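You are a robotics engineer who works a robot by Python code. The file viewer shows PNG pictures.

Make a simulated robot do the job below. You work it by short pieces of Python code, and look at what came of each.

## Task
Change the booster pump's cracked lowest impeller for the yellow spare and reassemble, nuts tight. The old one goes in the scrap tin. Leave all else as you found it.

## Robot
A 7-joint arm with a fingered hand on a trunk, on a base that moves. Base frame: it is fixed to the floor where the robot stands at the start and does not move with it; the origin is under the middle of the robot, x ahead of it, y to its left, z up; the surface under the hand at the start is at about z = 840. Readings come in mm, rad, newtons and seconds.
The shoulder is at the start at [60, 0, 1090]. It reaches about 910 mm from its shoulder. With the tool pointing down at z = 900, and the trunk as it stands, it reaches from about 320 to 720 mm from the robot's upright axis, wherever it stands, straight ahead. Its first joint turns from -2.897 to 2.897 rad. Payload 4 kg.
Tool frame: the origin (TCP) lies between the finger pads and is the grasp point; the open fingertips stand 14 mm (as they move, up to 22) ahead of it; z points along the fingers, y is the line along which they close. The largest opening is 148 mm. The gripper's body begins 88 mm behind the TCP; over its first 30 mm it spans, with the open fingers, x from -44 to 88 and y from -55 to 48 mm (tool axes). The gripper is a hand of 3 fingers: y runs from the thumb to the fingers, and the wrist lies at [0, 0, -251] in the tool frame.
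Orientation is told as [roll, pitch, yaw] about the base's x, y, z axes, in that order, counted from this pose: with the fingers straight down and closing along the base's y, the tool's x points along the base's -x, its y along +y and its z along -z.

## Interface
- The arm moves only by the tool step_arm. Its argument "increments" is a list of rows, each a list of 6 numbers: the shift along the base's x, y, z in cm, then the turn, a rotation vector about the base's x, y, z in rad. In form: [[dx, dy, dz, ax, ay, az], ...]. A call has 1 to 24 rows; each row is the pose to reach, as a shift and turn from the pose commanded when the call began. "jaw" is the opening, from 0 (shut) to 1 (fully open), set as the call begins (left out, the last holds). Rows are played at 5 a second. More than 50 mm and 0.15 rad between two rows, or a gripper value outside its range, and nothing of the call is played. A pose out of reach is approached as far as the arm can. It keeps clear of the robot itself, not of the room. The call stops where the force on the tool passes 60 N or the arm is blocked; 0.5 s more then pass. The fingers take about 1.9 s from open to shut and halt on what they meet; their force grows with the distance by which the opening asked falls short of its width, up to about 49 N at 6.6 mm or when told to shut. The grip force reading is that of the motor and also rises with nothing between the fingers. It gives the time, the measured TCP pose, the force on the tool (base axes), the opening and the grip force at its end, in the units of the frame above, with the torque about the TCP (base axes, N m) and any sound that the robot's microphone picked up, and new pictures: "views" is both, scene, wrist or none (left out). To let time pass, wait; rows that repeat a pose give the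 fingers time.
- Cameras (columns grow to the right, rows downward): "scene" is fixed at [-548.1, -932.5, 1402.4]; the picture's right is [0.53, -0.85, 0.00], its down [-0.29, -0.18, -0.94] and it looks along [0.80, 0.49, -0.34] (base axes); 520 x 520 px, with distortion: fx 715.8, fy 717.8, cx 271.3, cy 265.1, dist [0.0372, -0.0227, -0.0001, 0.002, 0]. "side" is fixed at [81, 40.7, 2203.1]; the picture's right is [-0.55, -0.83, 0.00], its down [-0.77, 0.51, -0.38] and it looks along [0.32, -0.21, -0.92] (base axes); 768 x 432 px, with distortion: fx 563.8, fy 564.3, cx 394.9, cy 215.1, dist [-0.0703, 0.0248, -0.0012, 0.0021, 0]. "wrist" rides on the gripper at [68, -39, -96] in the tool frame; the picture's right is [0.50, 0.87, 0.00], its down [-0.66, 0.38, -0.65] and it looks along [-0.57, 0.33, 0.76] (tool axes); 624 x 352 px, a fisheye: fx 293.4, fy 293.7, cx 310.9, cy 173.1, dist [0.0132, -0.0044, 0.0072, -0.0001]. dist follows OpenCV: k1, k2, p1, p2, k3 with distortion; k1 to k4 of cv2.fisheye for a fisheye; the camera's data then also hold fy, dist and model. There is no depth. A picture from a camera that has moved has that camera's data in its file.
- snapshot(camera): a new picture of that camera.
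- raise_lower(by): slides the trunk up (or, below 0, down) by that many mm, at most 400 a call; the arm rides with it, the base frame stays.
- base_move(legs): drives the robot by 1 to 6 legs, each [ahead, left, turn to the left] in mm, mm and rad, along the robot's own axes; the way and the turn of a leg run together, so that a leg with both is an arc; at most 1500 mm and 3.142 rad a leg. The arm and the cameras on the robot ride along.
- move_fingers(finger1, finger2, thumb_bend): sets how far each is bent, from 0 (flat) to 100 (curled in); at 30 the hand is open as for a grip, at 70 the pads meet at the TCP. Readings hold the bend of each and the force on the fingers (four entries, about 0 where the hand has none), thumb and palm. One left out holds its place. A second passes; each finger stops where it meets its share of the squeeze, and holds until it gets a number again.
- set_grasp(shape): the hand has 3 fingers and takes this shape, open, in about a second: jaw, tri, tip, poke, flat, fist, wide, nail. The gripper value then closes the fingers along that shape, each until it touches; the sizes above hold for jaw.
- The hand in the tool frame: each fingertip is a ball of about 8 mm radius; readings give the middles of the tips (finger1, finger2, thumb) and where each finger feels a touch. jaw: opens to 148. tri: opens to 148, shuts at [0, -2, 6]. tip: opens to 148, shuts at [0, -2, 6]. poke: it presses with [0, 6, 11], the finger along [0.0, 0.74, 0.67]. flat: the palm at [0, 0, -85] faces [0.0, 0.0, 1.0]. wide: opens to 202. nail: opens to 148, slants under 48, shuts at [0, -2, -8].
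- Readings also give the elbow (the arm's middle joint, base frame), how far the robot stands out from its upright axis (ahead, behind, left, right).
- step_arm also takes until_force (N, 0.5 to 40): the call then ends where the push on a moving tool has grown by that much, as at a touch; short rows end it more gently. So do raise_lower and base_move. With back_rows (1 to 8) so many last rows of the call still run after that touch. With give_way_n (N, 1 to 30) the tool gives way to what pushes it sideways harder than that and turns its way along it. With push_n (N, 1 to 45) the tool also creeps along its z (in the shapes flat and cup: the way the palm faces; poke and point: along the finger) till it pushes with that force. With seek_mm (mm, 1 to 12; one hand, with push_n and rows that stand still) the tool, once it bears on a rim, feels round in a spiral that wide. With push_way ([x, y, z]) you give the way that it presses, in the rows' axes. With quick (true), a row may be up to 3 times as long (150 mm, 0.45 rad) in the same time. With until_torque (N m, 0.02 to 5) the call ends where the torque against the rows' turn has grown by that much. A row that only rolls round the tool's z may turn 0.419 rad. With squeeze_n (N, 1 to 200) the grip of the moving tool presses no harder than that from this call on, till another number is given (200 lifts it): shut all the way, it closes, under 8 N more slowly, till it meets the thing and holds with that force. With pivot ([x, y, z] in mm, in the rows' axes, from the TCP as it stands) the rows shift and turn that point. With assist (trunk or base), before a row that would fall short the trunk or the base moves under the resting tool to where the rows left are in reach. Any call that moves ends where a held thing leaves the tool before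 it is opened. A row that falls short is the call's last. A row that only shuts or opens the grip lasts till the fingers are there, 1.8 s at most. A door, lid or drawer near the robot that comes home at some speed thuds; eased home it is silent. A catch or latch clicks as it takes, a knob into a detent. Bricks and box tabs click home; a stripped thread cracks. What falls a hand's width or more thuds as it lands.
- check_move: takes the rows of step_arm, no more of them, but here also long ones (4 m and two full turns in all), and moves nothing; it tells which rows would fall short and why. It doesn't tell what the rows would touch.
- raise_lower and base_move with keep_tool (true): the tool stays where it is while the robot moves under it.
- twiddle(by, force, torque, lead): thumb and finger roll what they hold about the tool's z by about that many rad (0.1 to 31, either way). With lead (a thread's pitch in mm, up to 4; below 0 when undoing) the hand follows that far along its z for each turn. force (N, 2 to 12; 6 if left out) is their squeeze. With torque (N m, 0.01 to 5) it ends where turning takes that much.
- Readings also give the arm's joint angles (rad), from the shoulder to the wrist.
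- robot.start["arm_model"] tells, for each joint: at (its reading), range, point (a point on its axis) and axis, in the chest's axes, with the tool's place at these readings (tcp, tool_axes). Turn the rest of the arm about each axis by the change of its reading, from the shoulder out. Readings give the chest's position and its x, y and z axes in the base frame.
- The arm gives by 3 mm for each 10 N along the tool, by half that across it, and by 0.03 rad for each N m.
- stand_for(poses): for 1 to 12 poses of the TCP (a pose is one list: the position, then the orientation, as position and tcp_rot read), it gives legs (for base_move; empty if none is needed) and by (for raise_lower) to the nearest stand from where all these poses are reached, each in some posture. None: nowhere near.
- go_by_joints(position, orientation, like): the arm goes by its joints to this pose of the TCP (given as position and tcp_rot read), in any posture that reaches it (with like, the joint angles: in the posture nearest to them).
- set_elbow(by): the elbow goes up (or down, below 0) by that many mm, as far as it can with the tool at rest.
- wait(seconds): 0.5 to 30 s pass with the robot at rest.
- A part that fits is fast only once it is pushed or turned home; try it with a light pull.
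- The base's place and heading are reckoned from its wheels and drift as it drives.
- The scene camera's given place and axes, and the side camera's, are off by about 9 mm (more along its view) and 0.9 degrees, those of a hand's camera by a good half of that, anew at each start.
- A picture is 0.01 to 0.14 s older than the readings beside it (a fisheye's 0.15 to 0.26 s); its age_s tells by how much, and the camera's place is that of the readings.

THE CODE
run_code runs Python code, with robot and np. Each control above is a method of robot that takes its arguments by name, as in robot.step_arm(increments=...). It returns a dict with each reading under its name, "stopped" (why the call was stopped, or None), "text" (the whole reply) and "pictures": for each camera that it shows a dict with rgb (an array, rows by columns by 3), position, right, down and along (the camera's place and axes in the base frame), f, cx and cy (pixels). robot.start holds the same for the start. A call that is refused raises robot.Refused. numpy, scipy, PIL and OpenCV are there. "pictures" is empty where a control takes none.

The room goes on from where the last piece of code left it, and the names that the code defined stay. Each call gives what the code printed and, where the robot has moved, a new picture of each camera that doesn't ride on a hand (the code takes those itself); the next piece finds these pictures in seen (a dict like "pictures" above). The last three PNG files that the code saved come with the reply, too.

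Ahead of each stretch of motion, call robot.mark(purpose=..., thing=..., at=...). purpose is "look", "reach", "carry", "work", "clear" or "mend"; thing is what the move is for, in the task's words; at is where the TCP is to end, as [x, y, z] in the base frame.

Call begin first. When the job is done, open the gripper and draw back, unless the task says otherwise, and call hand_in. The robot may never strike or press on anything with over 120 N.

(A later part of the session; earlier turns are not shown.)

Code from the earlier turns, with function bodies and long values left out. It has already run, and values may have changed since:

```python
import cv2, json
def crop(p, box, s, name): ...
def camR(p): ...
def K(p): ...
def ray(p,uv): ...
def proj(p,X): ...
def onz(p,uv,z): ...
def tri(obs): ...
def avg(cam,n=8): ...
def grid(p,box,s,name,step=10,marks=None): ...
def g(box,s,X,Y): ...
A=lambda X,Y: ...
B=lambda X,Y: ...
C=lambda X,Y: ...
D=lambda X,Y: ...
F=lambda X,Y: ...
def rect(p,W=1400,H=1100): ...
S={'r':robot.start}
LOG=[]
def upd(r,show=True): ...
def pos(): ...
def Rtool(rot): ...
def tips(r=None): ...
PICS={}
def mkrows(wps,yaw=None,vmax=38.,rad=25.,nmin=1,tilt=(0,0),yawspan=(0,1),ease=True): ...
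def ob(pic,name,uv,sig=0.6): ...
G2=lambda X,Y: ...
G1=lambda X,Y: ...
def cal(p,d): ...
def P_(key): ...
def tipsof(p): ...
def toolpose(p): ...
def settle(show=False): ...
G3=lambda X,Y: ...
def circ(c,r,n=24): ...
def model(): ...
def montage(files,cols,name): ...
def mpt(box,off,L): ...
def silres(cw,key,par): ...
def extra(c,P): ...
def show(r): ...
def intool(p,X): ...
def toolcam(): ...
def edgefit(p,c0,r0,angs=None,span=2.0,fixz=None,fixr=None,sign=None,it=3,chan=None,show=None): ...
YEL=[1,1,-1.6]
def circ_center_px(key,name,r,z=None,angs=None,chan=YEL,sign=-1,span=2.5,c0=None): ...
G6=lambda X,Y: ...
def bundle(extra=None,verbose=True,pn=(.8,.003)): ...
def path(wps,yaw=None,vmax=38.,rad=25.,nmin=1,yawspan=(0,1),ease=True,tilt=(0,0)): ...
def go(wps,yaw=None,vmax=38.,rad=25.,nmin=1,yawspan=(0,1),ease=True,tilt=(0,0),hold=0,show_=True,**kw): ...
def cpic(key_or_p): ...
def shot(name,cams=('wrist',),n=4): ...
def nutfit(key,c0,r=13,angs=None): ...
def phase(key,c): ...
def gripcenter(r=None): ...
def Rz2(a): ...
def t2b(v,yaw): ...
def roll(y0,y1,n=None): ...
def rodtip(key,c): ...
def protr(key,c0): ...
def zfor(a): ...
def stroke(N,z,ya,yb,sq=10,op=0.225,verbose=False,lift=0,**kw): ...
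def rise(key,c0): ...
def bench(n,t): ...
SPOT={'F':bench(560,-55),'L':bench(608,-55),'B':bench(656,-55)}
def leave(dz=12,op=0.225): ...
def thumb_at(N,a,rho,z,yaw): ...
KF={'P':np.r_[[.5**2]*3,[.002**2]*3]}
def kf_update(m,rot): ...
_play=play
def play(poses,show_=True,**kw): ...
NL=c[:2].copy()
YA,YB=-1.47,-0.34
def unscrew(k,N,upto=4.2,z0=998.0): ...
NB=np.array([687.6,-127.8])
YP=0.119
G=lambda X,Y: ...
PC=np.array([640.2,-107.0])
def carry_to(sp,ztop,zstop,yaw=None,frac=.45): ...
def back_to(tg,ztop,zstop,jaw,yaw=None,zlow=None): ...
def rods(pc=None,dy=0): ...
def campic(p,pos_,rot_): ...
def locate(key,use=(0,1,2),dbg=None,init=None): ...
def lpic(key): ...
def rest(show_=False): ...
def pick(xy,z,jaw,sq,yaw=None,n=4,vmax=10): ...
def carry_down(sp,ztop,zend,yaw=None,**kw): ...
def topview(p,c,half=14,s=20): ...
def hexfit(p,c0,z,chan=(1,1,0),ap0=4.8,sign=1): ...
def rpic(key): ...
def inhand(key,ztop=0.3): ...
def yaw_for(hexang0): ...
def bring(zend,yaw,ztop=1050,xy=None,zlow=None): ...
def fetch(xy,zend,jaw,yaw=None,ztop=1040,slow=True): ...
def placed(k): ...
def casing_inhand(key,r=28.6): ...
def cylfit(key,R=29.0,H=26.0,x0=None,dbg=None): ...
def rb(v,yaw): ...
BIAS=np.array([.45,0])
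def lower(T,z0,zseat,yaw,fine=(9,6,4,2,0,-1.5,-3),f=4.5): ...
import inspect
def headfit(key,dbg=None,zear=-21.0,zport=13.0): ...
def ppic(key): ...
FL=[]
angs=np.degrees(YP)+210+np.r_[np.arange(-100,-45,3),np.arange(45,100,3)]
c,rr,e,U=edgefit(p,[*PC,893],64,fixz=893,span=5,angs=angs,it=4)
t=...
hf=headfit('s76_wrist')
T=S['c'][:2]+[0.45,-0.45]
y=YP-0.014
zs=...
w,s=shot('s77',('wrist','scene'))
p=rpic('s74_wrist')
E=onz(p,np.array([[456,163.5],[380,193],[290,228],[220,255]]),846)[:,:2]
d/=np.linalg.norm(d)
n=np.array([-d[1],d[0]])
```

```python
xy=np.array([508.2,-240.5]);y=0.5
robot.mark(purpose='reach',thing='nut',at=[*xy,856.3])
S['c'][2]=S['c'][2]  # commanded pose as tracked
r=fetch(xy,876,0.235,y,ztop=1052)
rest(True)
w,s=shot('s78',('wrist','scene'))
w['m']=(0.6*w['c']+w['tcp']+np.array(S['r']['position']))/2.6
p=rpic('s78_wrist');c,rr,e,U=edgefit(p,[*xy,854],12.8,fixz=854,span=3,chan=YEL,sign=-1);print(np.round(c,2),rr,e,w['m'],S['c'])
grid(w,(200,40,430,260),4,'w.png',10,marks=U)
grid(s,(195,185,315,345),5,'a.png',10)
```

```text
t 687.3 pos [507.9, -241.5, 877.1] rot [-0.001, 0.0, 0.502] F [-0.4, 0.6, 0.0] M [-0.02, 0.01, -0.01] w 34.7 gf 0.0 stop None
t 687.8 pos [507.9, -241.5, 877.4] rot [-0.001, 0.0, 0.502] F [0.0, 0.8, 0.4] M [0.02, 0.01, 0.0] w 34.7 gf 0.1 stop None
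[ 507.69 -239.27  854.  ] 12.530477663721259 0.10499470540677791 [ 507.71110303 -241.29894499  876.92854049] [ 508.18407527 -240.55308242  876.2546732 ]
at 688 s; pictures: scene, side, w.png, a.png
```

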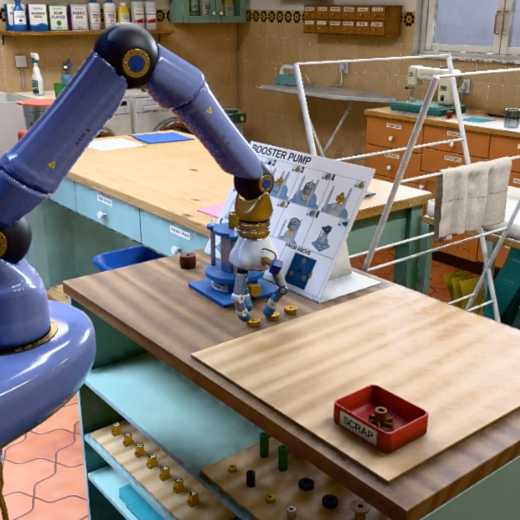

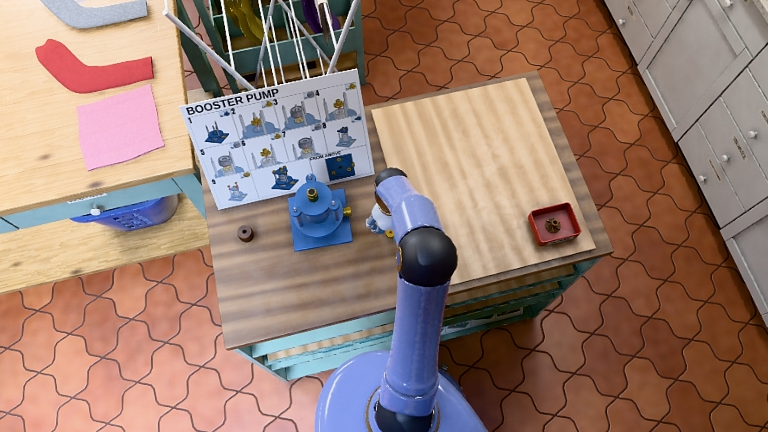

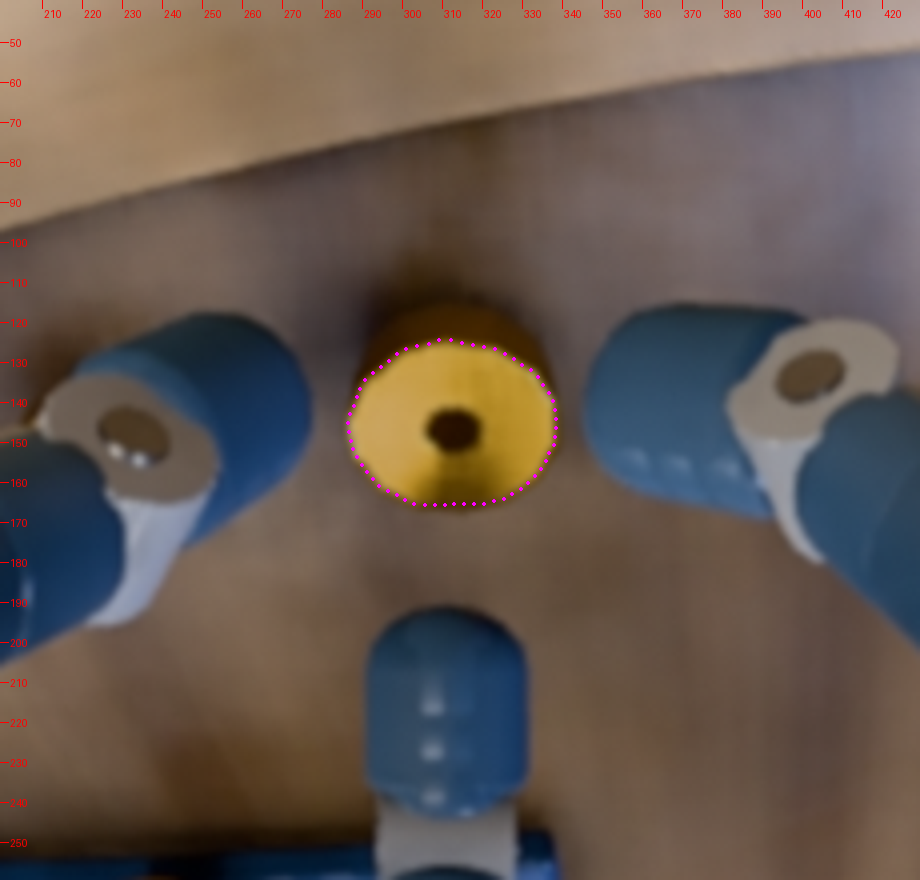

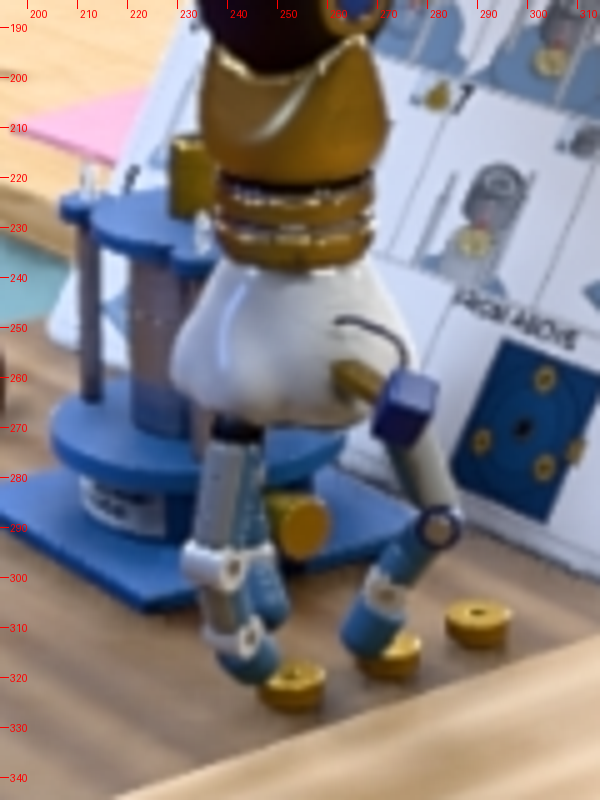

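```python
xy=np.array([507.9,-239.7])
r=go([[*xy,855.8]],yaw=y,vmax=7,nmin=5,until_force=5)
if r['stopped'] is None:
    r=play([(*xy,855.8,y)]*4,jaw=0,squeeze_n=10);print(r['finger forces'],gripcenter(r))
w=shot('s79')
def nuthand(key,dbg=None):
    """held nut: top centre (hand axes for yaw 0, z from its size), bore centre"""
    P=PICS[key];p=campic(P,[0,0,0],[0,0,0])
    c,rr,e,U=edgefit(p,[0,0,-2],12.8,fixr=12.8,chan=YEL,sign=-1,span=2.5)
    b=edgefit(p,c,3.0,fixz=c[2],chan=[1,1,0],sign=1,span=1.2)
    if dbg: grid(P,(250,110,380,230),7,dbg,10,marks=np.vstack([U,b[3]]))
    return np.round(c,2),round(e,2),np.round(b[0][:2],2),round(b[1],2)
print(nuthand('s79_wrist','w.png'))
for k in ('s21','s22','s25'): print(k,nuthand(k+'_wrist'))
grid(PICS['s21_wrist'],(170,0,460,300),3,'a.png',20);grid(PICS['s25_wrist'],(170,0,460,300),3,'b.png',20);montage(['a.png','b.png'],2,'m.png')
```

```text
t 689.2 pos [507.8, -239.0, 856.1] rot [-0.001, 0.0, 0.502] F [0.0, 0.4, -0.6] M [0.0, 0.01, 0.0] w 34.7 gf 0.1 stop None
t 690.5 pos [507.8, -238.9, 856.1] rot [-0.001, 0.0, 0.502] F [-0.4, 0.4, -0.8] M [0.0, 0.0, -0.01] w 22.1 gf 6.9 stop None
[6.7, 7.5, 0.0, 0.1, 6.5, 0.1] (array([ 0.36505469, -1.02325756]), np.float64(18.01445589499274))
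(array([ 1.76, -0.16, -3.86]), 0.18, array([ 1.83, -0.04]), np.float64(3.36))
s21 (array([ 0.93,  1.23, -3.18]), 0.13, array([1.14, 1.17]), np.float64(3.23))
s22 (array([-0.74,  0.44, -1.33]), 0.18, array([-0.62,  0.34]), np.float64(3.09))
s25 (array([ 0.29,  2.04, -1.51]), 0.22, array([0.5 , 1.79]), np.float64(3.22))
at 691 s; pictures: scene, side, w.png, m.png
```

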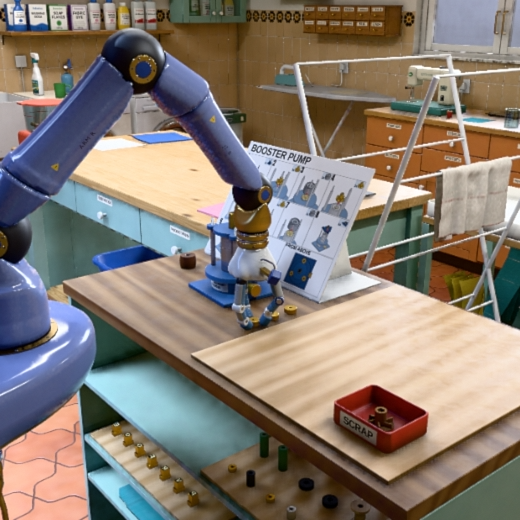

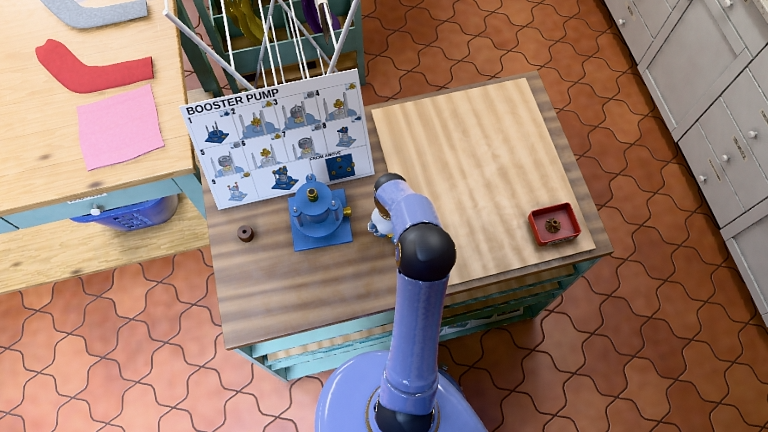

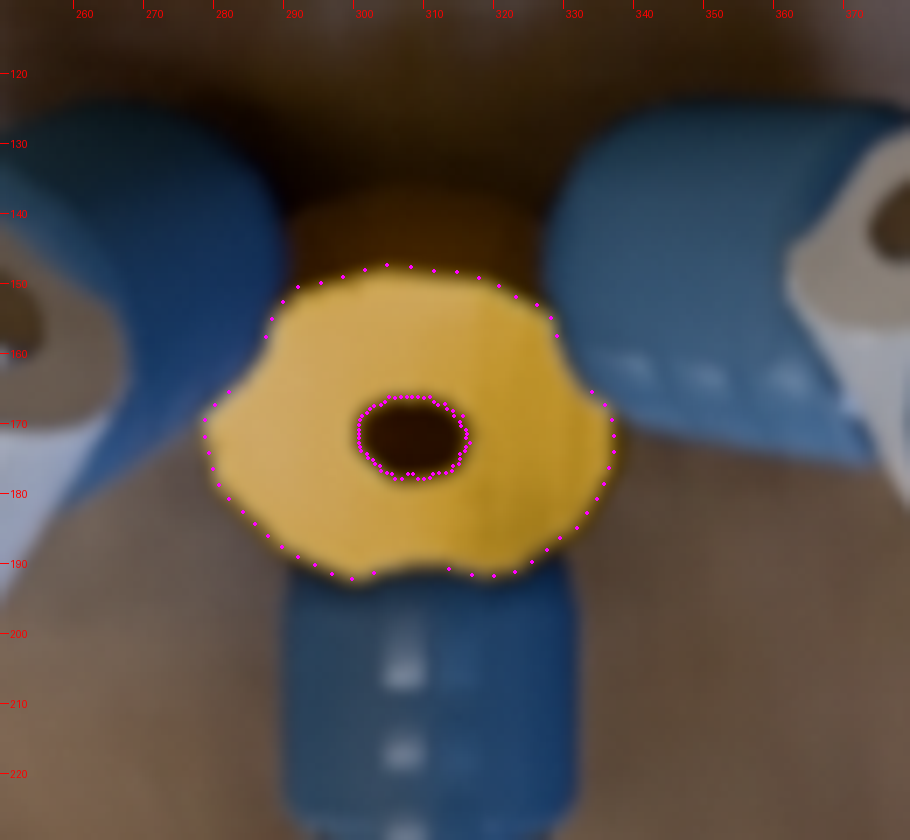

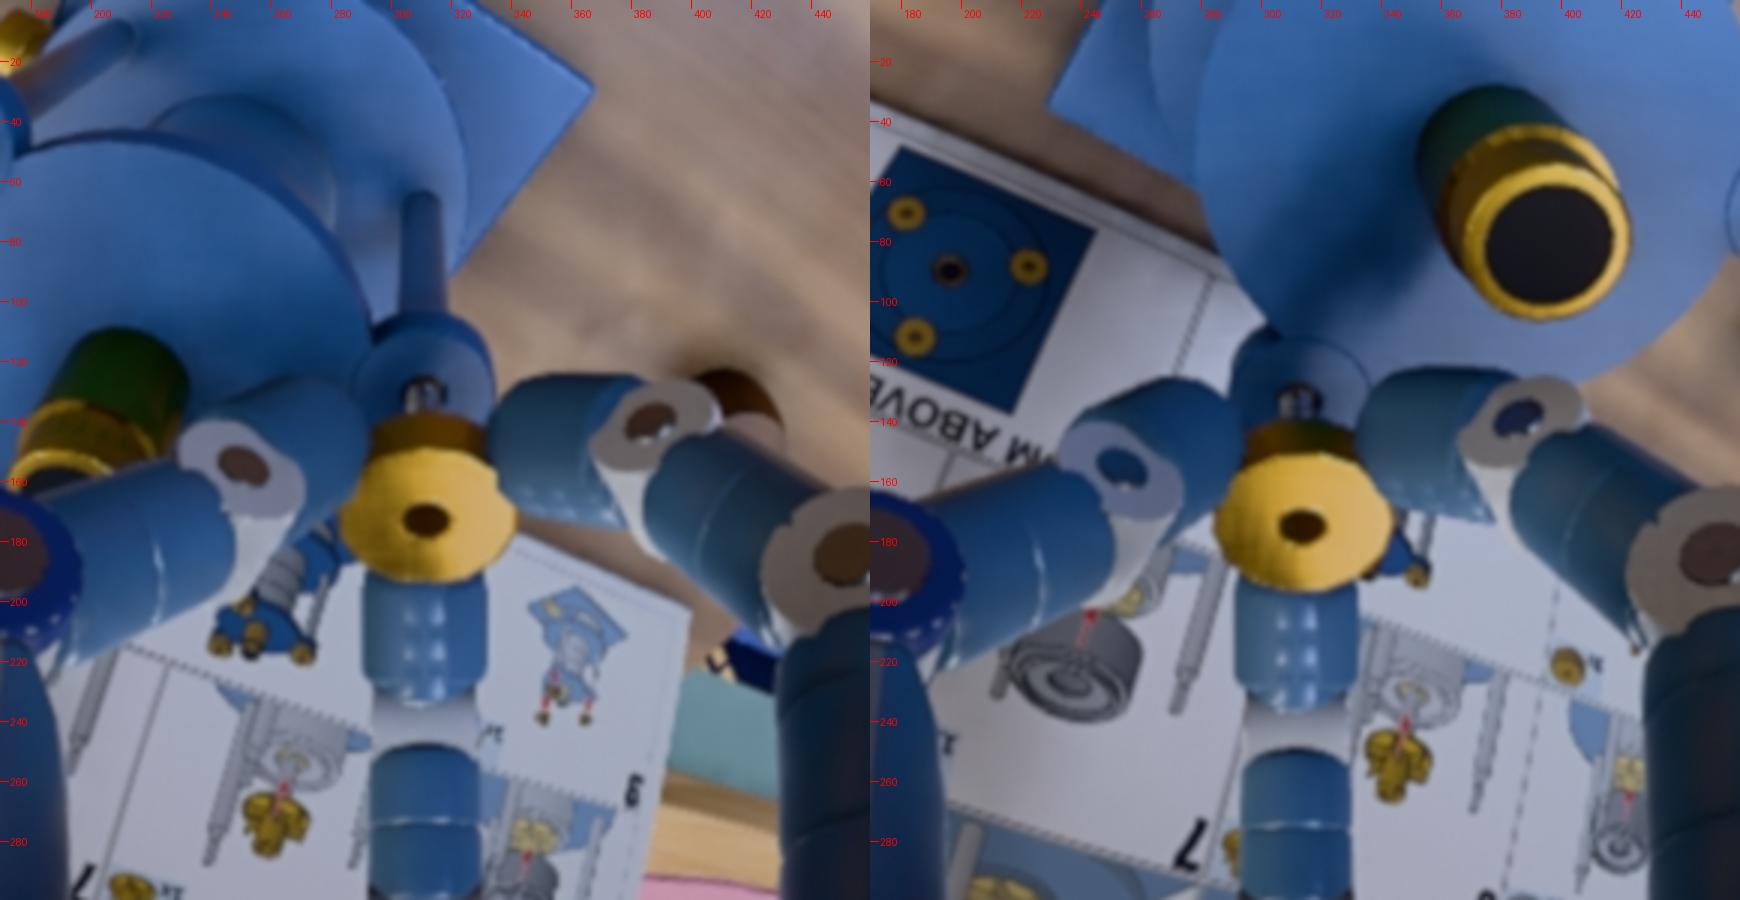

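```python
R0=rods()[0];N=R0-rb([0.4,-0.8],YB)-BIAS;print(N)
robot.mark(purpose='carry',thing='nut',at=[*N,1002])
def bringnut(N,zend=1020):
    c=S['c'].copy();d=c[:2]-N;L=np.linalg.norm(d)
    q=path([[*c[:2],c[2]+90],[*(N+d*min(1,85/L)),1046],[*N,1046],[*N,zend+5]],yaw=YB,rad=[40,40,16],yawspan=(.12,.75),vmax=30)
    return play(q+[(*N,zend+2.5,YB),(*N,zend+1,YB),(*N,zend,YB)])
r=bringnut(N)
rest(True)
w,s=shot('s80',('wrist','scene'))
print(nuthand('s80_wrist'),gripcenter(),S['c'],w['tcp'])
grid(w,(220,60,400,240),5,'w.png',10)
grid(s,(195,185,285,305),6,'a.png',10)
```

```text
[ 598.51370885 -137.44200172]
t 693.8 pos [598.5, -138.2, 1020.2] rot [-0.001, -0.001, -0.335] F [-0.1, -0.1, -0.1] M [0.02, 0.02, 0.01] w 21.8 gf 6.6 stop None
t 694.3 pos [598.5, -138.2, 1020.2] rot [-0.001, -0.003, -0.335] F [-0.4, 0.6, -0.4] M [0.01, 0.0, 0.0] w 21.8 gf 7.3 stop None
Traceback (most recent call last):
  File "code111", line 9, in <module>
    w,s=shot('s80',('wrist','scene'))
        ~~~~^^^^^^^^^^^^^^^^^^^^^^^^^
  File "code25", line 42, in shot
    p['tcp'],p['rot']=toolpose(p) if c=='wrist' else (pos(),np.array(S['r']['tcp_rot']))
                      ~~~~~~~~^^^
  File "code14", line 7, in toolpose
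    return np.array(p['position'])-Rt@MT, Rot.from_matrix(Rt@R0).as_euler('xyz')
                                                          ~~^~~
ValueError: matmul: Input operand 1 has a mismatch in its core dimension 0, with gufunc signature (n?,k),(k,m?)->(n?,m?) (size 2 is different from 3)
at 694 s; pictures: scene, side
```

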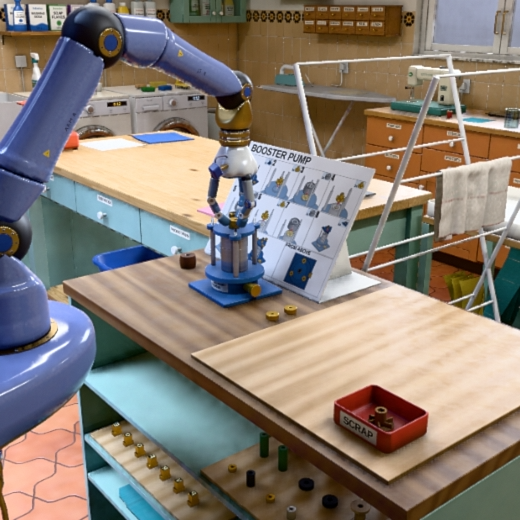

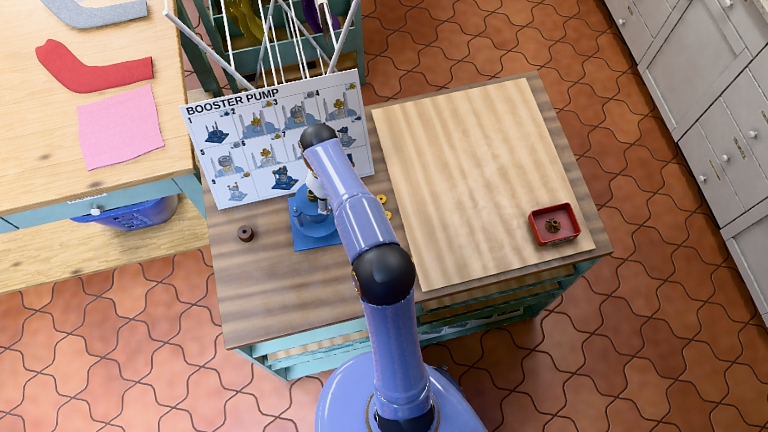

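```python
R0=np.diag([-1.,1.,-1.])
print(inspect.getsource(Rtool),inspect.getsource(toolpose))
import types,builtins,dis
used=set()
def names(co):
    for i in dis.get_instructions(co):
        if i.opname=='LOAD_GLOBAL': used.add(i.argval)
    for k in co.co_consts:
        if isinstance(k,types.CodeType): names(k)
for f in [play,_play,go,path,rest,shot,fetch,stroke,nutfit,protr,rpic,cpic,locate,edgefit,proj,onz,ray,cal,kf_update,upd,avg,toolpose,Rtool,rodtip,rb,t2b,rods]: names(f.__code__)
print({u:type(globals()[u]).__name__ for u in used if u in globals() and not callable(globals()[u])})
w,s=shot('s80',('wrist','scene'))
print(nuthand('s80_wrist'),gripcenter(),S['c'],w['tcp'],w['rot'])
grid(w,(220,60,400,240),5,'w.png',10)
grid(s,(195,185,285,305),6,'a.png',10)
```

```text
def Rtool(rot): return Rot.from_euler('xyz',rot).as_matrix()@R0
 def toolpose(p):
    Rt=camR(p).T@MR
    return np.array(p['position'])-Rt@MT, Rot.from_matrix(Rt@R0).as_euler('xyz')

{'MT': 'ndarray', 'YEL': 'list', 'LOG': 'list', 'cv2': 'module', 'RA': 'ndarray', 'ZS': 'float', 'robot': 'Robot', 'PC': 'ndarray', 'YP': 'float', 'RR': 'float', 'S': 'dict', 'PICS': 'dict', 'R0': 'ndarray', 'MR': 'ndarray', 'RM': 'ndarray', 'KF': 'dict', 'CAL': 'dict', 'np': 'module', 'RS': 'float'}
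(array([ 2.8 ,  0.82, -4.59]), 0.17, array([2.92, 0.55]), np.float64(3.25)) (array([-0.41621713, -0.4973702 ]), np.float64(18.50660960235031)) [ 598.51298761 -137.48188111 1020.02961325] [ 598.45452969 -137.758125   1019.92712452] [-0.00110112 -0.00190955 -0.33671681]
at 694 s; pictures: w.png, a.png
```

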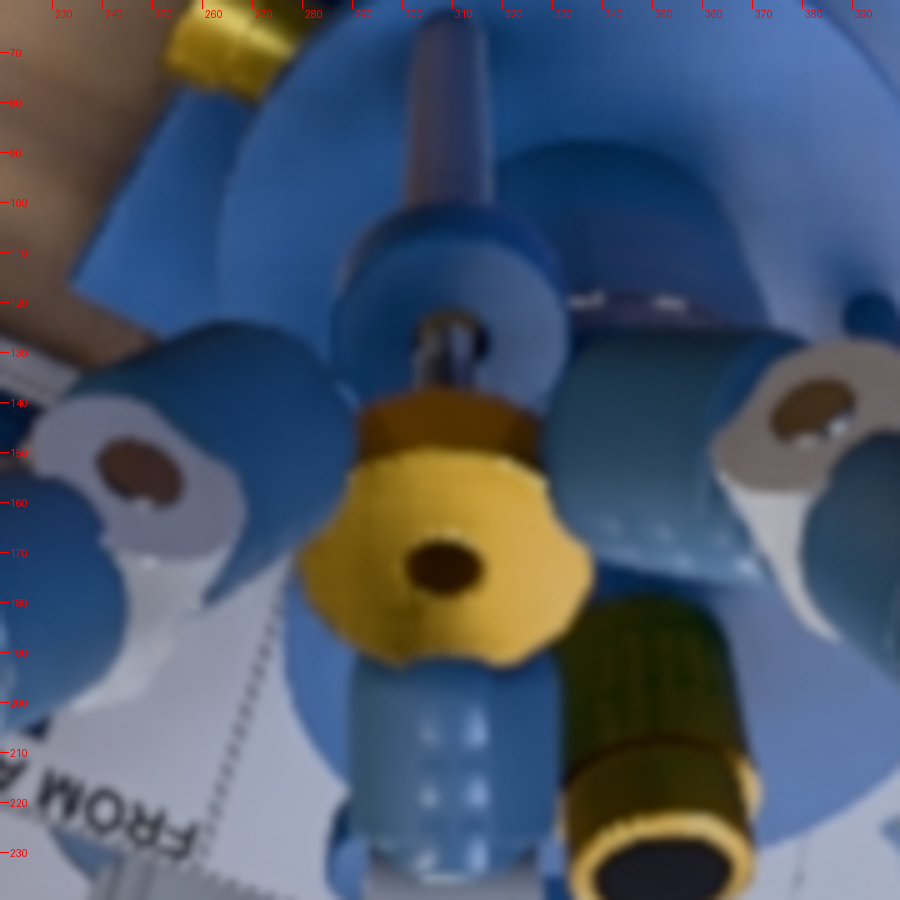

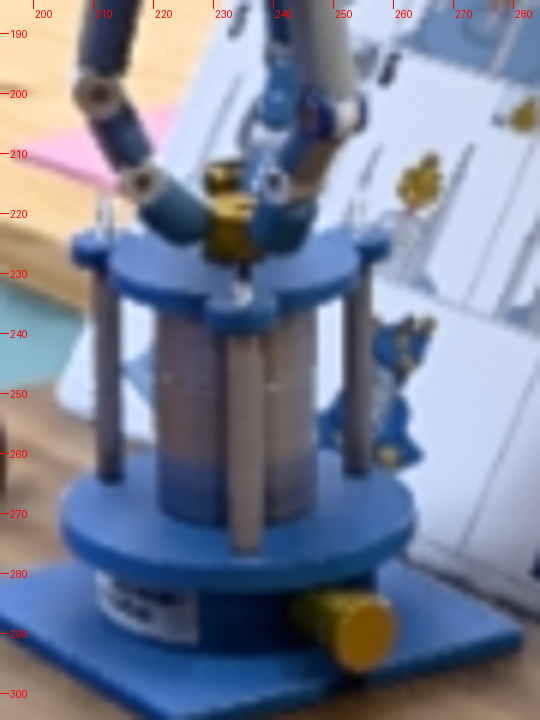

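```python
def nutalign(key,k,znut=-2.3,dbg=None):
    P=PICS[key];P['m']=(0.6*P['c']+P['tcp']+np.array(S['r']['position']))/2.6;p=rpic(key);y=(P['crot'][2]+P['rot'][2])/2
    a0=np.degrees(y)+210;Rk=rods()[k]
    ear=edgefit(p,[*Rk,982],12.0,fixz=982,fixr=12.0,span=1.6,angs=a0+np.arange(-100,101,6))
    hole=edgefit(p,ear[0],3.8,fixz=982,fixr=3.8,span=1.0,angs=a0+np.arange(-100,101,10),chan=[-.5,0,1],sign=1)
    q=campic(P,[0,0,0],[0,0,0])
    c=edgefit(q,[0,0,znut],12.8,fixz=znut,chan=YEL,sign=-1,span=2.5)
    b=edgefit(q,c[0],3.0,fixz=znut,chan=[1,1,0],sign=1,span=1.2)
    g=gripcenter()[0]*[-1,1]
    print('hand',np.round(P['m'],2),'ear',np.round(ear[0][:2],2),round(ear[2],2),'hole',np.round(hole[0][:2],2),'rod',np.round(Rk,2))
    print('nut in hand',np.round(b[0][:2],2),'r',round(c[1],2),'tips',np.round(g,2),'nut at',np.round(P['m'][:2]+rb(b[0],y),2))
    if dbg: grid(P,(240,80,380,210),7,dbg,10,marks=np.vstack([ear[3],hole[3],b[3],proj(p,np.array([[*Rk,z] for z in np.arange(982,998,2)]))]))
nutalign('s80_wrist',0,dbg='w.png')
```

```text
hand [ 598.49 -137.86 1020.06] ear [ 598.07 -138.73] 0.2 hole [ 598.52 -138.3 ] rod [ 599.07 -138.33]
nut in hand [ 1.22 -0.42] r 12.49 tips [ 0.42 -0.5 ] nut at [ 599.5  -138.67]
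at 694 s; pictures: w.png
```

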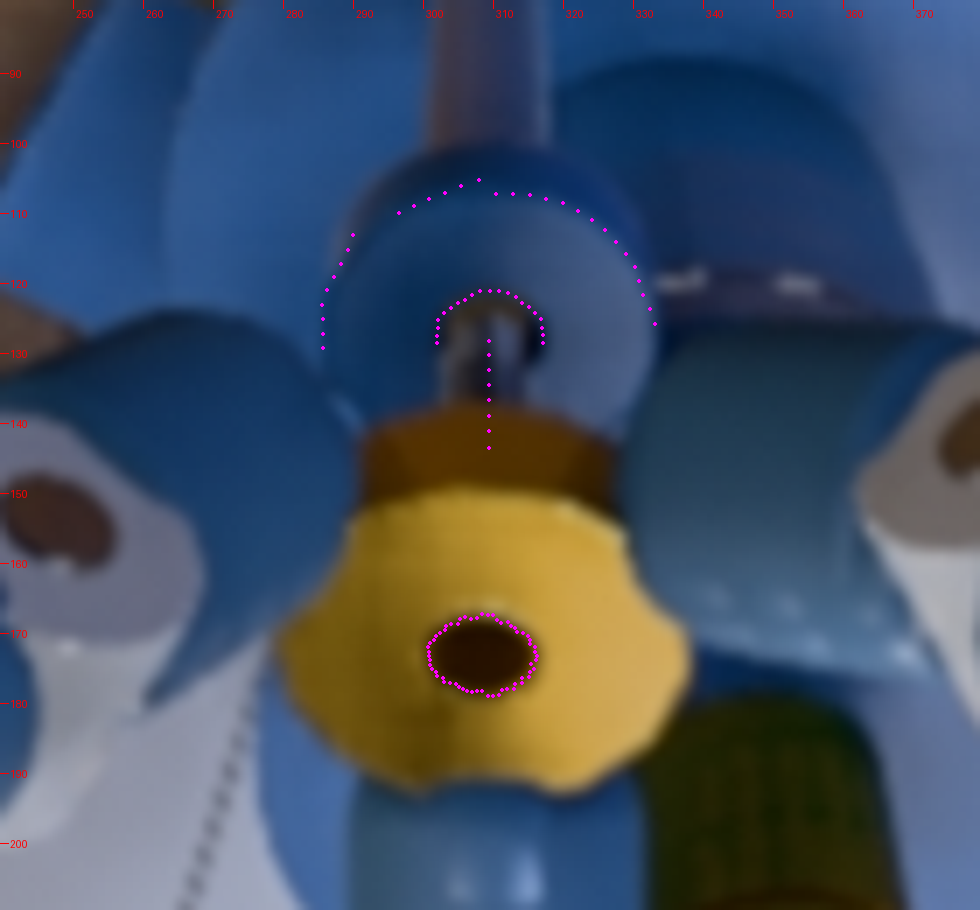

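```python
N=S['c'][:2]+[-0.3,0]
zs=[1018.5,1017,1015.7,1014.5,1013.3,1012,1010.3,1008.3,1006.3,1004.8,1003.5,1002.3,1001.3,1000.3]
r=play([(*N,z,YB) for z in zs],until_force=3.5)
rest(True)
w,s=shot('s81',('wrist','scene'))
print(nuthand('s81_wrist'),gripcenter(),S['c'],w['tcp'],protr('s81_wrist',[*rods()[0],S['c'][2]-2.3]))
grid(w,(240,100,380,230),7,'w.png',10)
grid(s,(195,185,285,305),6,'a.png',10)
```

```text
t 696.6 pos [598.4, -138.2, 1013.2] rot [-0.001, -0.001, -0.335] F [-0.7, -1.1, -0.4] M [0.01, 0.01, -0.01] w 21.8 gf 7.6 stop stopped in row 9: the force on the tool changed by as much as was asked; the commanded pose now lies on the row's line, as far along as the tool got
t 697.1 pos [598.4, -138.2, 1013.3] rot [-0.001, -0.001, -0.335] F [-1.1, 0.0, 0.2] M [0.0, 0.03, -0.04] w 21.8 gf 7.0 stop None
(array([ 2.12,  0.9 , -3.99]), 0.14, array([2.15, 0.77]), np.float64(3.22)) (array([-1.        , -0.12137546]), np.float64(17.812621659029855)) [ 598.21794066 -137.50090061 1013.25      ] [ 599.89541677 -137.50128826 1013.66882078] (array([ 600.5, -137.4, 1009.3]), np.float64(0.05), array([317.59668445, 173.2009718 ]))
at 697 s; pictures: scene, side, w.png, a.png
```

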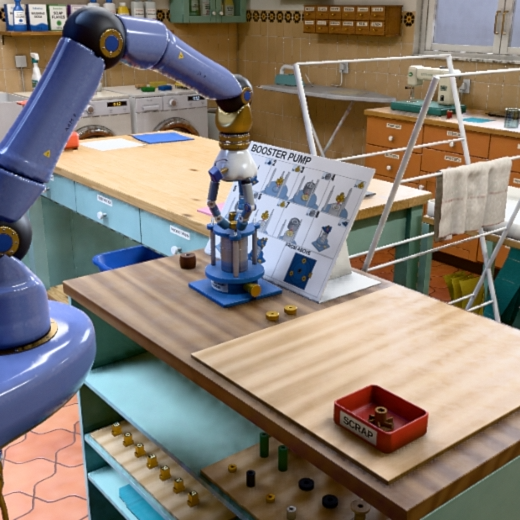

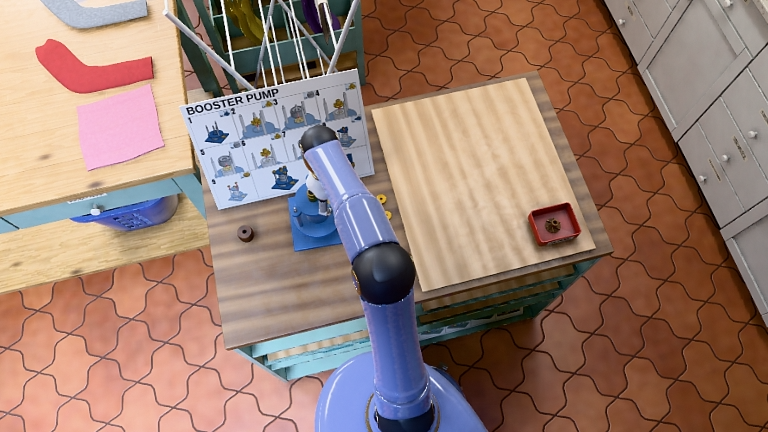

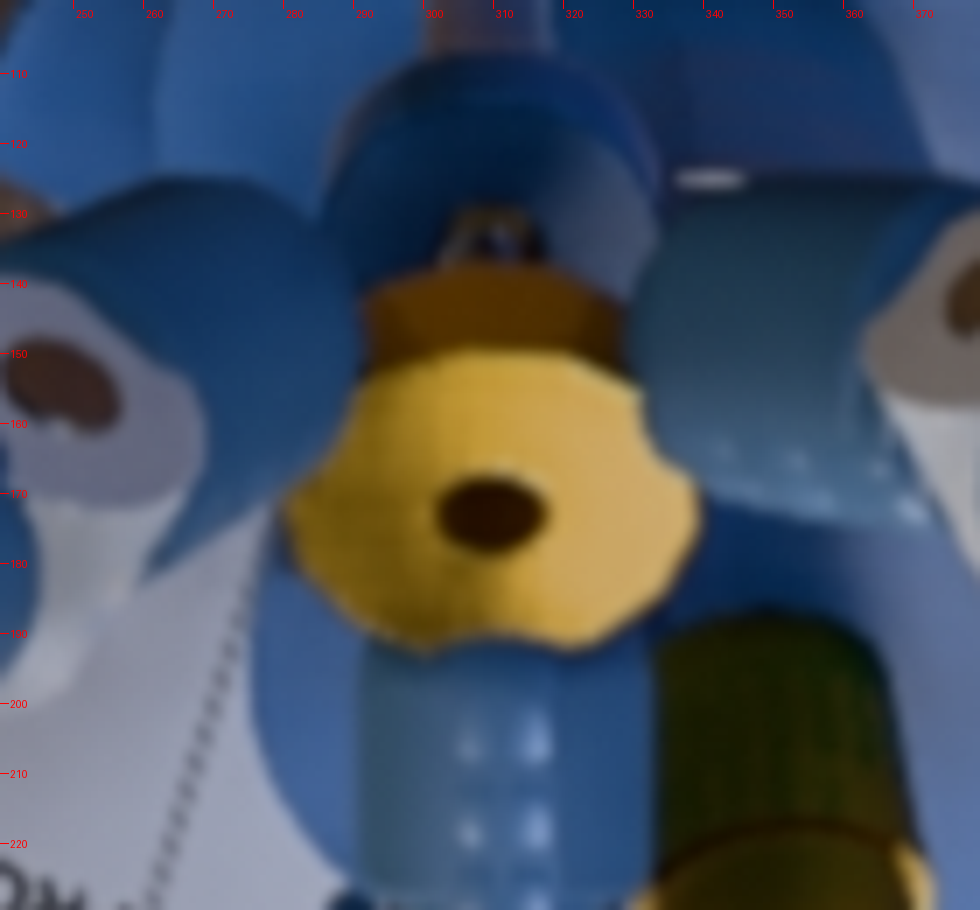

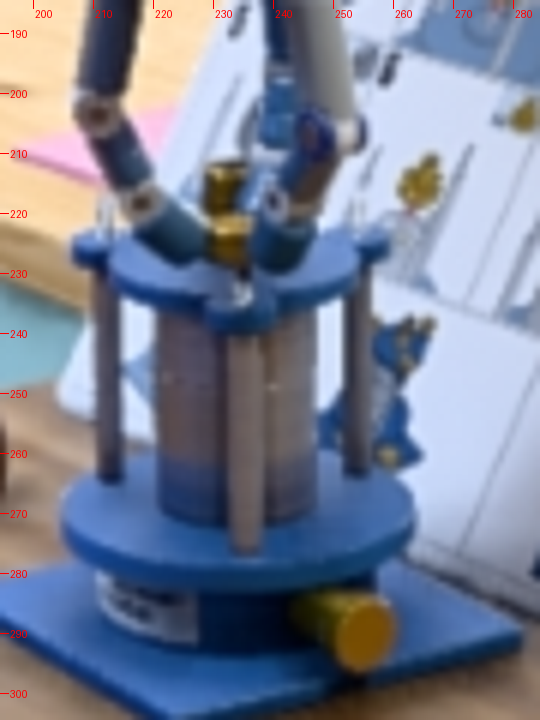

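```python
robot.mark(purpose='work',thing='nut',at=[*N,1002])
r=play([(*S['c'],YB)]*3,push_n=4,seek_mm=2)
show(r)
w,s=shot('s82',('wrist','scene'))
print(nuthand('s82_wrist'),gripcenter(),S['c'],w['tcp'],protr('s82_wrist',[*rods()[0],S['c'][2]-2.3]))
grid(w,(240,100,380,230),7,'w.png',10)
grid(s,(195,185,285,305),6,'a.png',10)
```

```text
t 715.8 pos [597.8, -139.2, 1001.8] rot [0.0, -0.005, -0.336] F [-1.1, -1.1, 1.6] M [0.03, -0.01, -0.01] w 22.4 gf 6.6 stop None
{'fingertips': [[14.3, 9.0, 5.9], [-16.3, 9.0, 6.1], [0.1, -17.9, 4.6]], 'bend': [65.0, 65.0, 63.0], 'finger forces': [6.4, 8.9, 0.0, 0.0, 6.7, 0.0]}
['mean force: [-1.03, -0.21, 2.27]', 'touch: [[9.2, 7.8, 5.6], [-11.5, 7.5, 5.6], [-2.4, -12.1, 5.3]]', "joints allow a turn about the tool's z of: [5.236, -2.269]", 'the tool went since the first touch: [-0.5, -0.1, -0.4]']
(array([ 2.04,  0.68, -2.76]), 0.13, array([1.91, 0.35]), np.float64(3.38)) (array([-1.        , -0.12137546]), np.float64(17.812621659029855)) [ 597.8 -139.2 1001.8] [ 598.34002582 -139.63115383 1002.40058063] (array([ 599.7, -139.3,  999.3]), np.float64(-1.75), array([309.36219302, 172.01021681]))
at 716 s; pictures: scene, side, w.png, a.png
```

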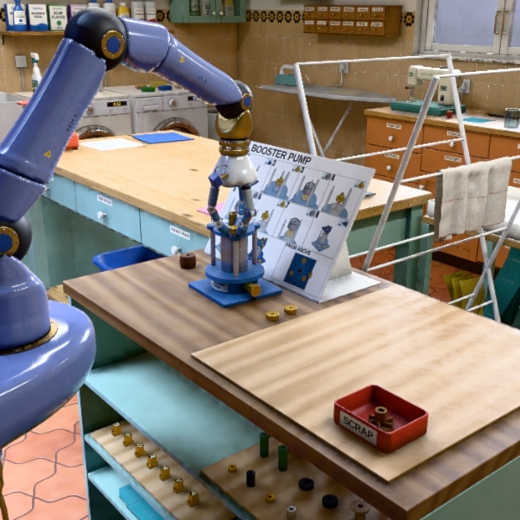

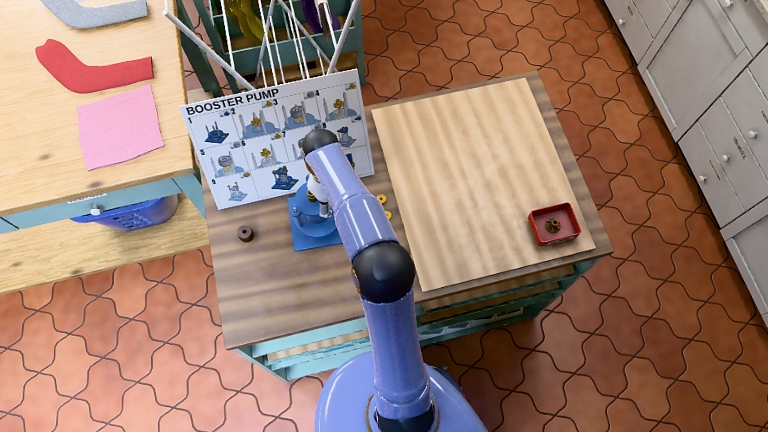

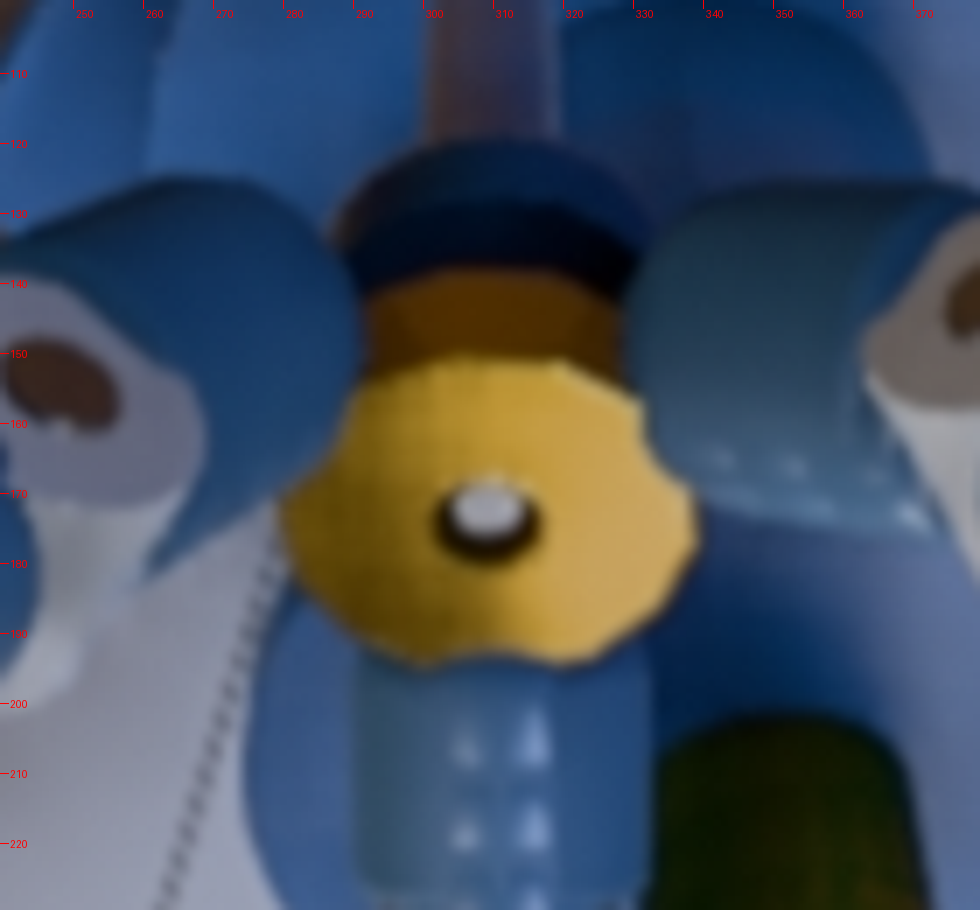

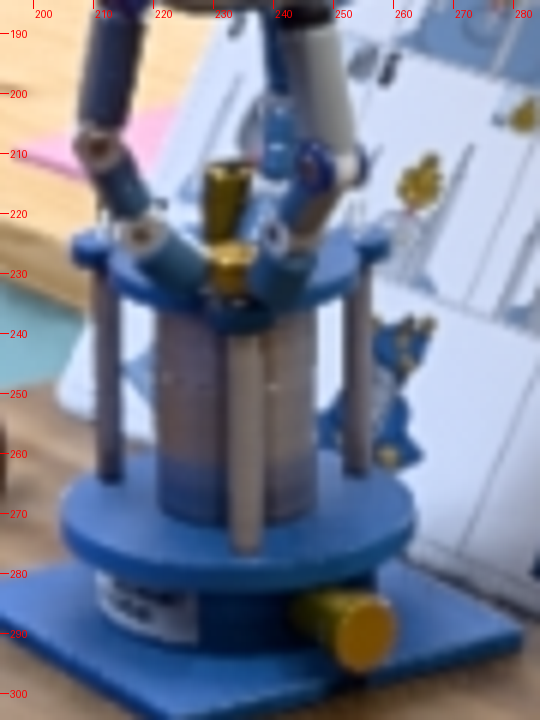

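```python
def shift(a,b,box):
    A=PICS[a]['rgb'].astype(np.float32).mean(2)[box[1]:box[3],box[0]:box[2]];B=PICS[b]['rgb'].astype(np.float32).mean(2)[box[1]:box[3],box[0]:box[2]]
    W=np.eye(2,3,dtype=np.float32);cc,W=cv2.findTransformECC(A,B,W,cv2.MOTION_TRANSLATION,(3,100,1e-5),None,3);return np.round(W[:,2],2),round(cc,3)
for a in ('s30','s65','s77','s80','s81'): print(a,shift(a+'_scene','s82_scene',(188,262,284,307)))
print(LOG[-1][1:],KF)
print([ (l[1],l[2],l[3]) for l in LOG if 'until_torque' in l[1]])
```

```text
s30 (array([-0.02, -0.01], dtype=float32), 0.998)
s65 (array([0.03, 0.07], dtype=float32), 0.995)
s77 (array([-0.01, -0.02], dtype=float32), 1.0)
s80 (array([ 0.01, -0.01], dtype=float32), 1.0)
s81 (array([ 0.  , -0.01], dtype=float32), 1.0)
({'push_n': 4, 'seek_mm': 2}, [597.8, -139.2, 1001.8], [0.0, -0.005, -0.336], None) {'P': array([2.73851736e-02, 2.73851736e-02, 1.00000000e+00, 3.66489118e-07,
       3.66489118e-07, 3.66489118e-07])}
[({'until_torque': 0.9}, [599.5, -139.8, 997.3], [-0.002, 0.001, -0.348]), ({'until_torque': 0.12}, [625.4, -53.8, 996.2], [-0.006, 0.002, -0.865])]
at 716 s; pictures: none, as the robot has not moved
```

```python
robot.mark(purpose='work',thing='nut',at=[598.6,-138.5,998.3])
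c=S['c'].copy();N=np.array([598.6,-138.5])
ys=roll(YB,YA,4)
r=play([(*(c[:2]+(np.array([598.6,-138.0])-c[:2])*(i+1)/4),c[2],a) for i,a in enumerate(ys)],push_n=3)
def tstroke(N,z,dz=-0.7,sq=10,op=0.225,ya=None,yb=None,n=None,**kw):
    ya=YB if ya is None else ya;yb=YA if yb is None else yb;y=S['crot'][2];c=S['c'].copy()
    r1=play([(*c,y)]+[(*N,z,a) for a in roll(y,ya)],False,jaw=op)
    if r1['stopped']: print('back',r1['stopped'],r1['force']);return r1
    ys=roll(ya,yb,n)
    r=play([(*N,z,ya)]*2+[(*N,z+dz*min(1,(i+1)/2),a) for i,a in enumerate(ys)],False,jaw=0,squeeze_n=sq,**kw)
    print(r1['force'],'|',r['t'],r['position'],r['tcp_rot'][2],r['force'],r['moment'],r['grip_width'],np.round(gripcenter(r)[0],1),r['stopped'])
    return r
w=shot('t0');print(protr('t0_wrist',[*rods()[0],S['c'][2]-2.3]))
if r['stopped'] is None:
    for k in range(2):
        r=tstroke(N,1002.0-0.18*k)
        w=shot('t%d'%(k+1));print(protr('t%d_wrist'%(k+1),[*rods()[0],S['c'][2]-2.3]))
        if r['stopped']: break
for k in range(3): grid(PICS['t%d_wrist'%k],(260,120,360,220),5,'a%d.png'%k,10)
montage(['a0.png','a1.png','a2.png'],3,'m.png')
```

```text
t 717.1 pos [597.9, -138.5, 1000.1] rot [0.003, -0.003, -1.471] F [2.1, -2.1, 2.6] M [-0.04, -0.05, 0.05] w 23.1 gf 9.8 stop None
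(array([ 598.9, -139.9,  998.6]), np.float64(-1.4), array([308.58795438, 173.91431751]))
[0.0, -0.2, -0.2] | 721.1 [600.7, -138.5, 1000.7] -1.47 [4.0, 0.0, -0.9] [-0.06, -0.01, 0.01] 24.1 [-0.2 -1. ] None
(array([ 598. , -139.6,  999.1]), np.float64(-1.05), array([307.59781805, 171.13637204]))
[-0.4, 1.0, 0.0] | 725.7 [599.1, -138.8, 1001.2] -1.479 [2.9, -1.8, -0.9] [-0.02, 0.0, 0.01] 22.7 [ 0.  -0.6] None
(array([ 598.5, -140. ,  999.1]), np.float64(-0.95), array([308.39606379, 172.70247972]))
at 726 s; pictures: scene, side, m.png
```

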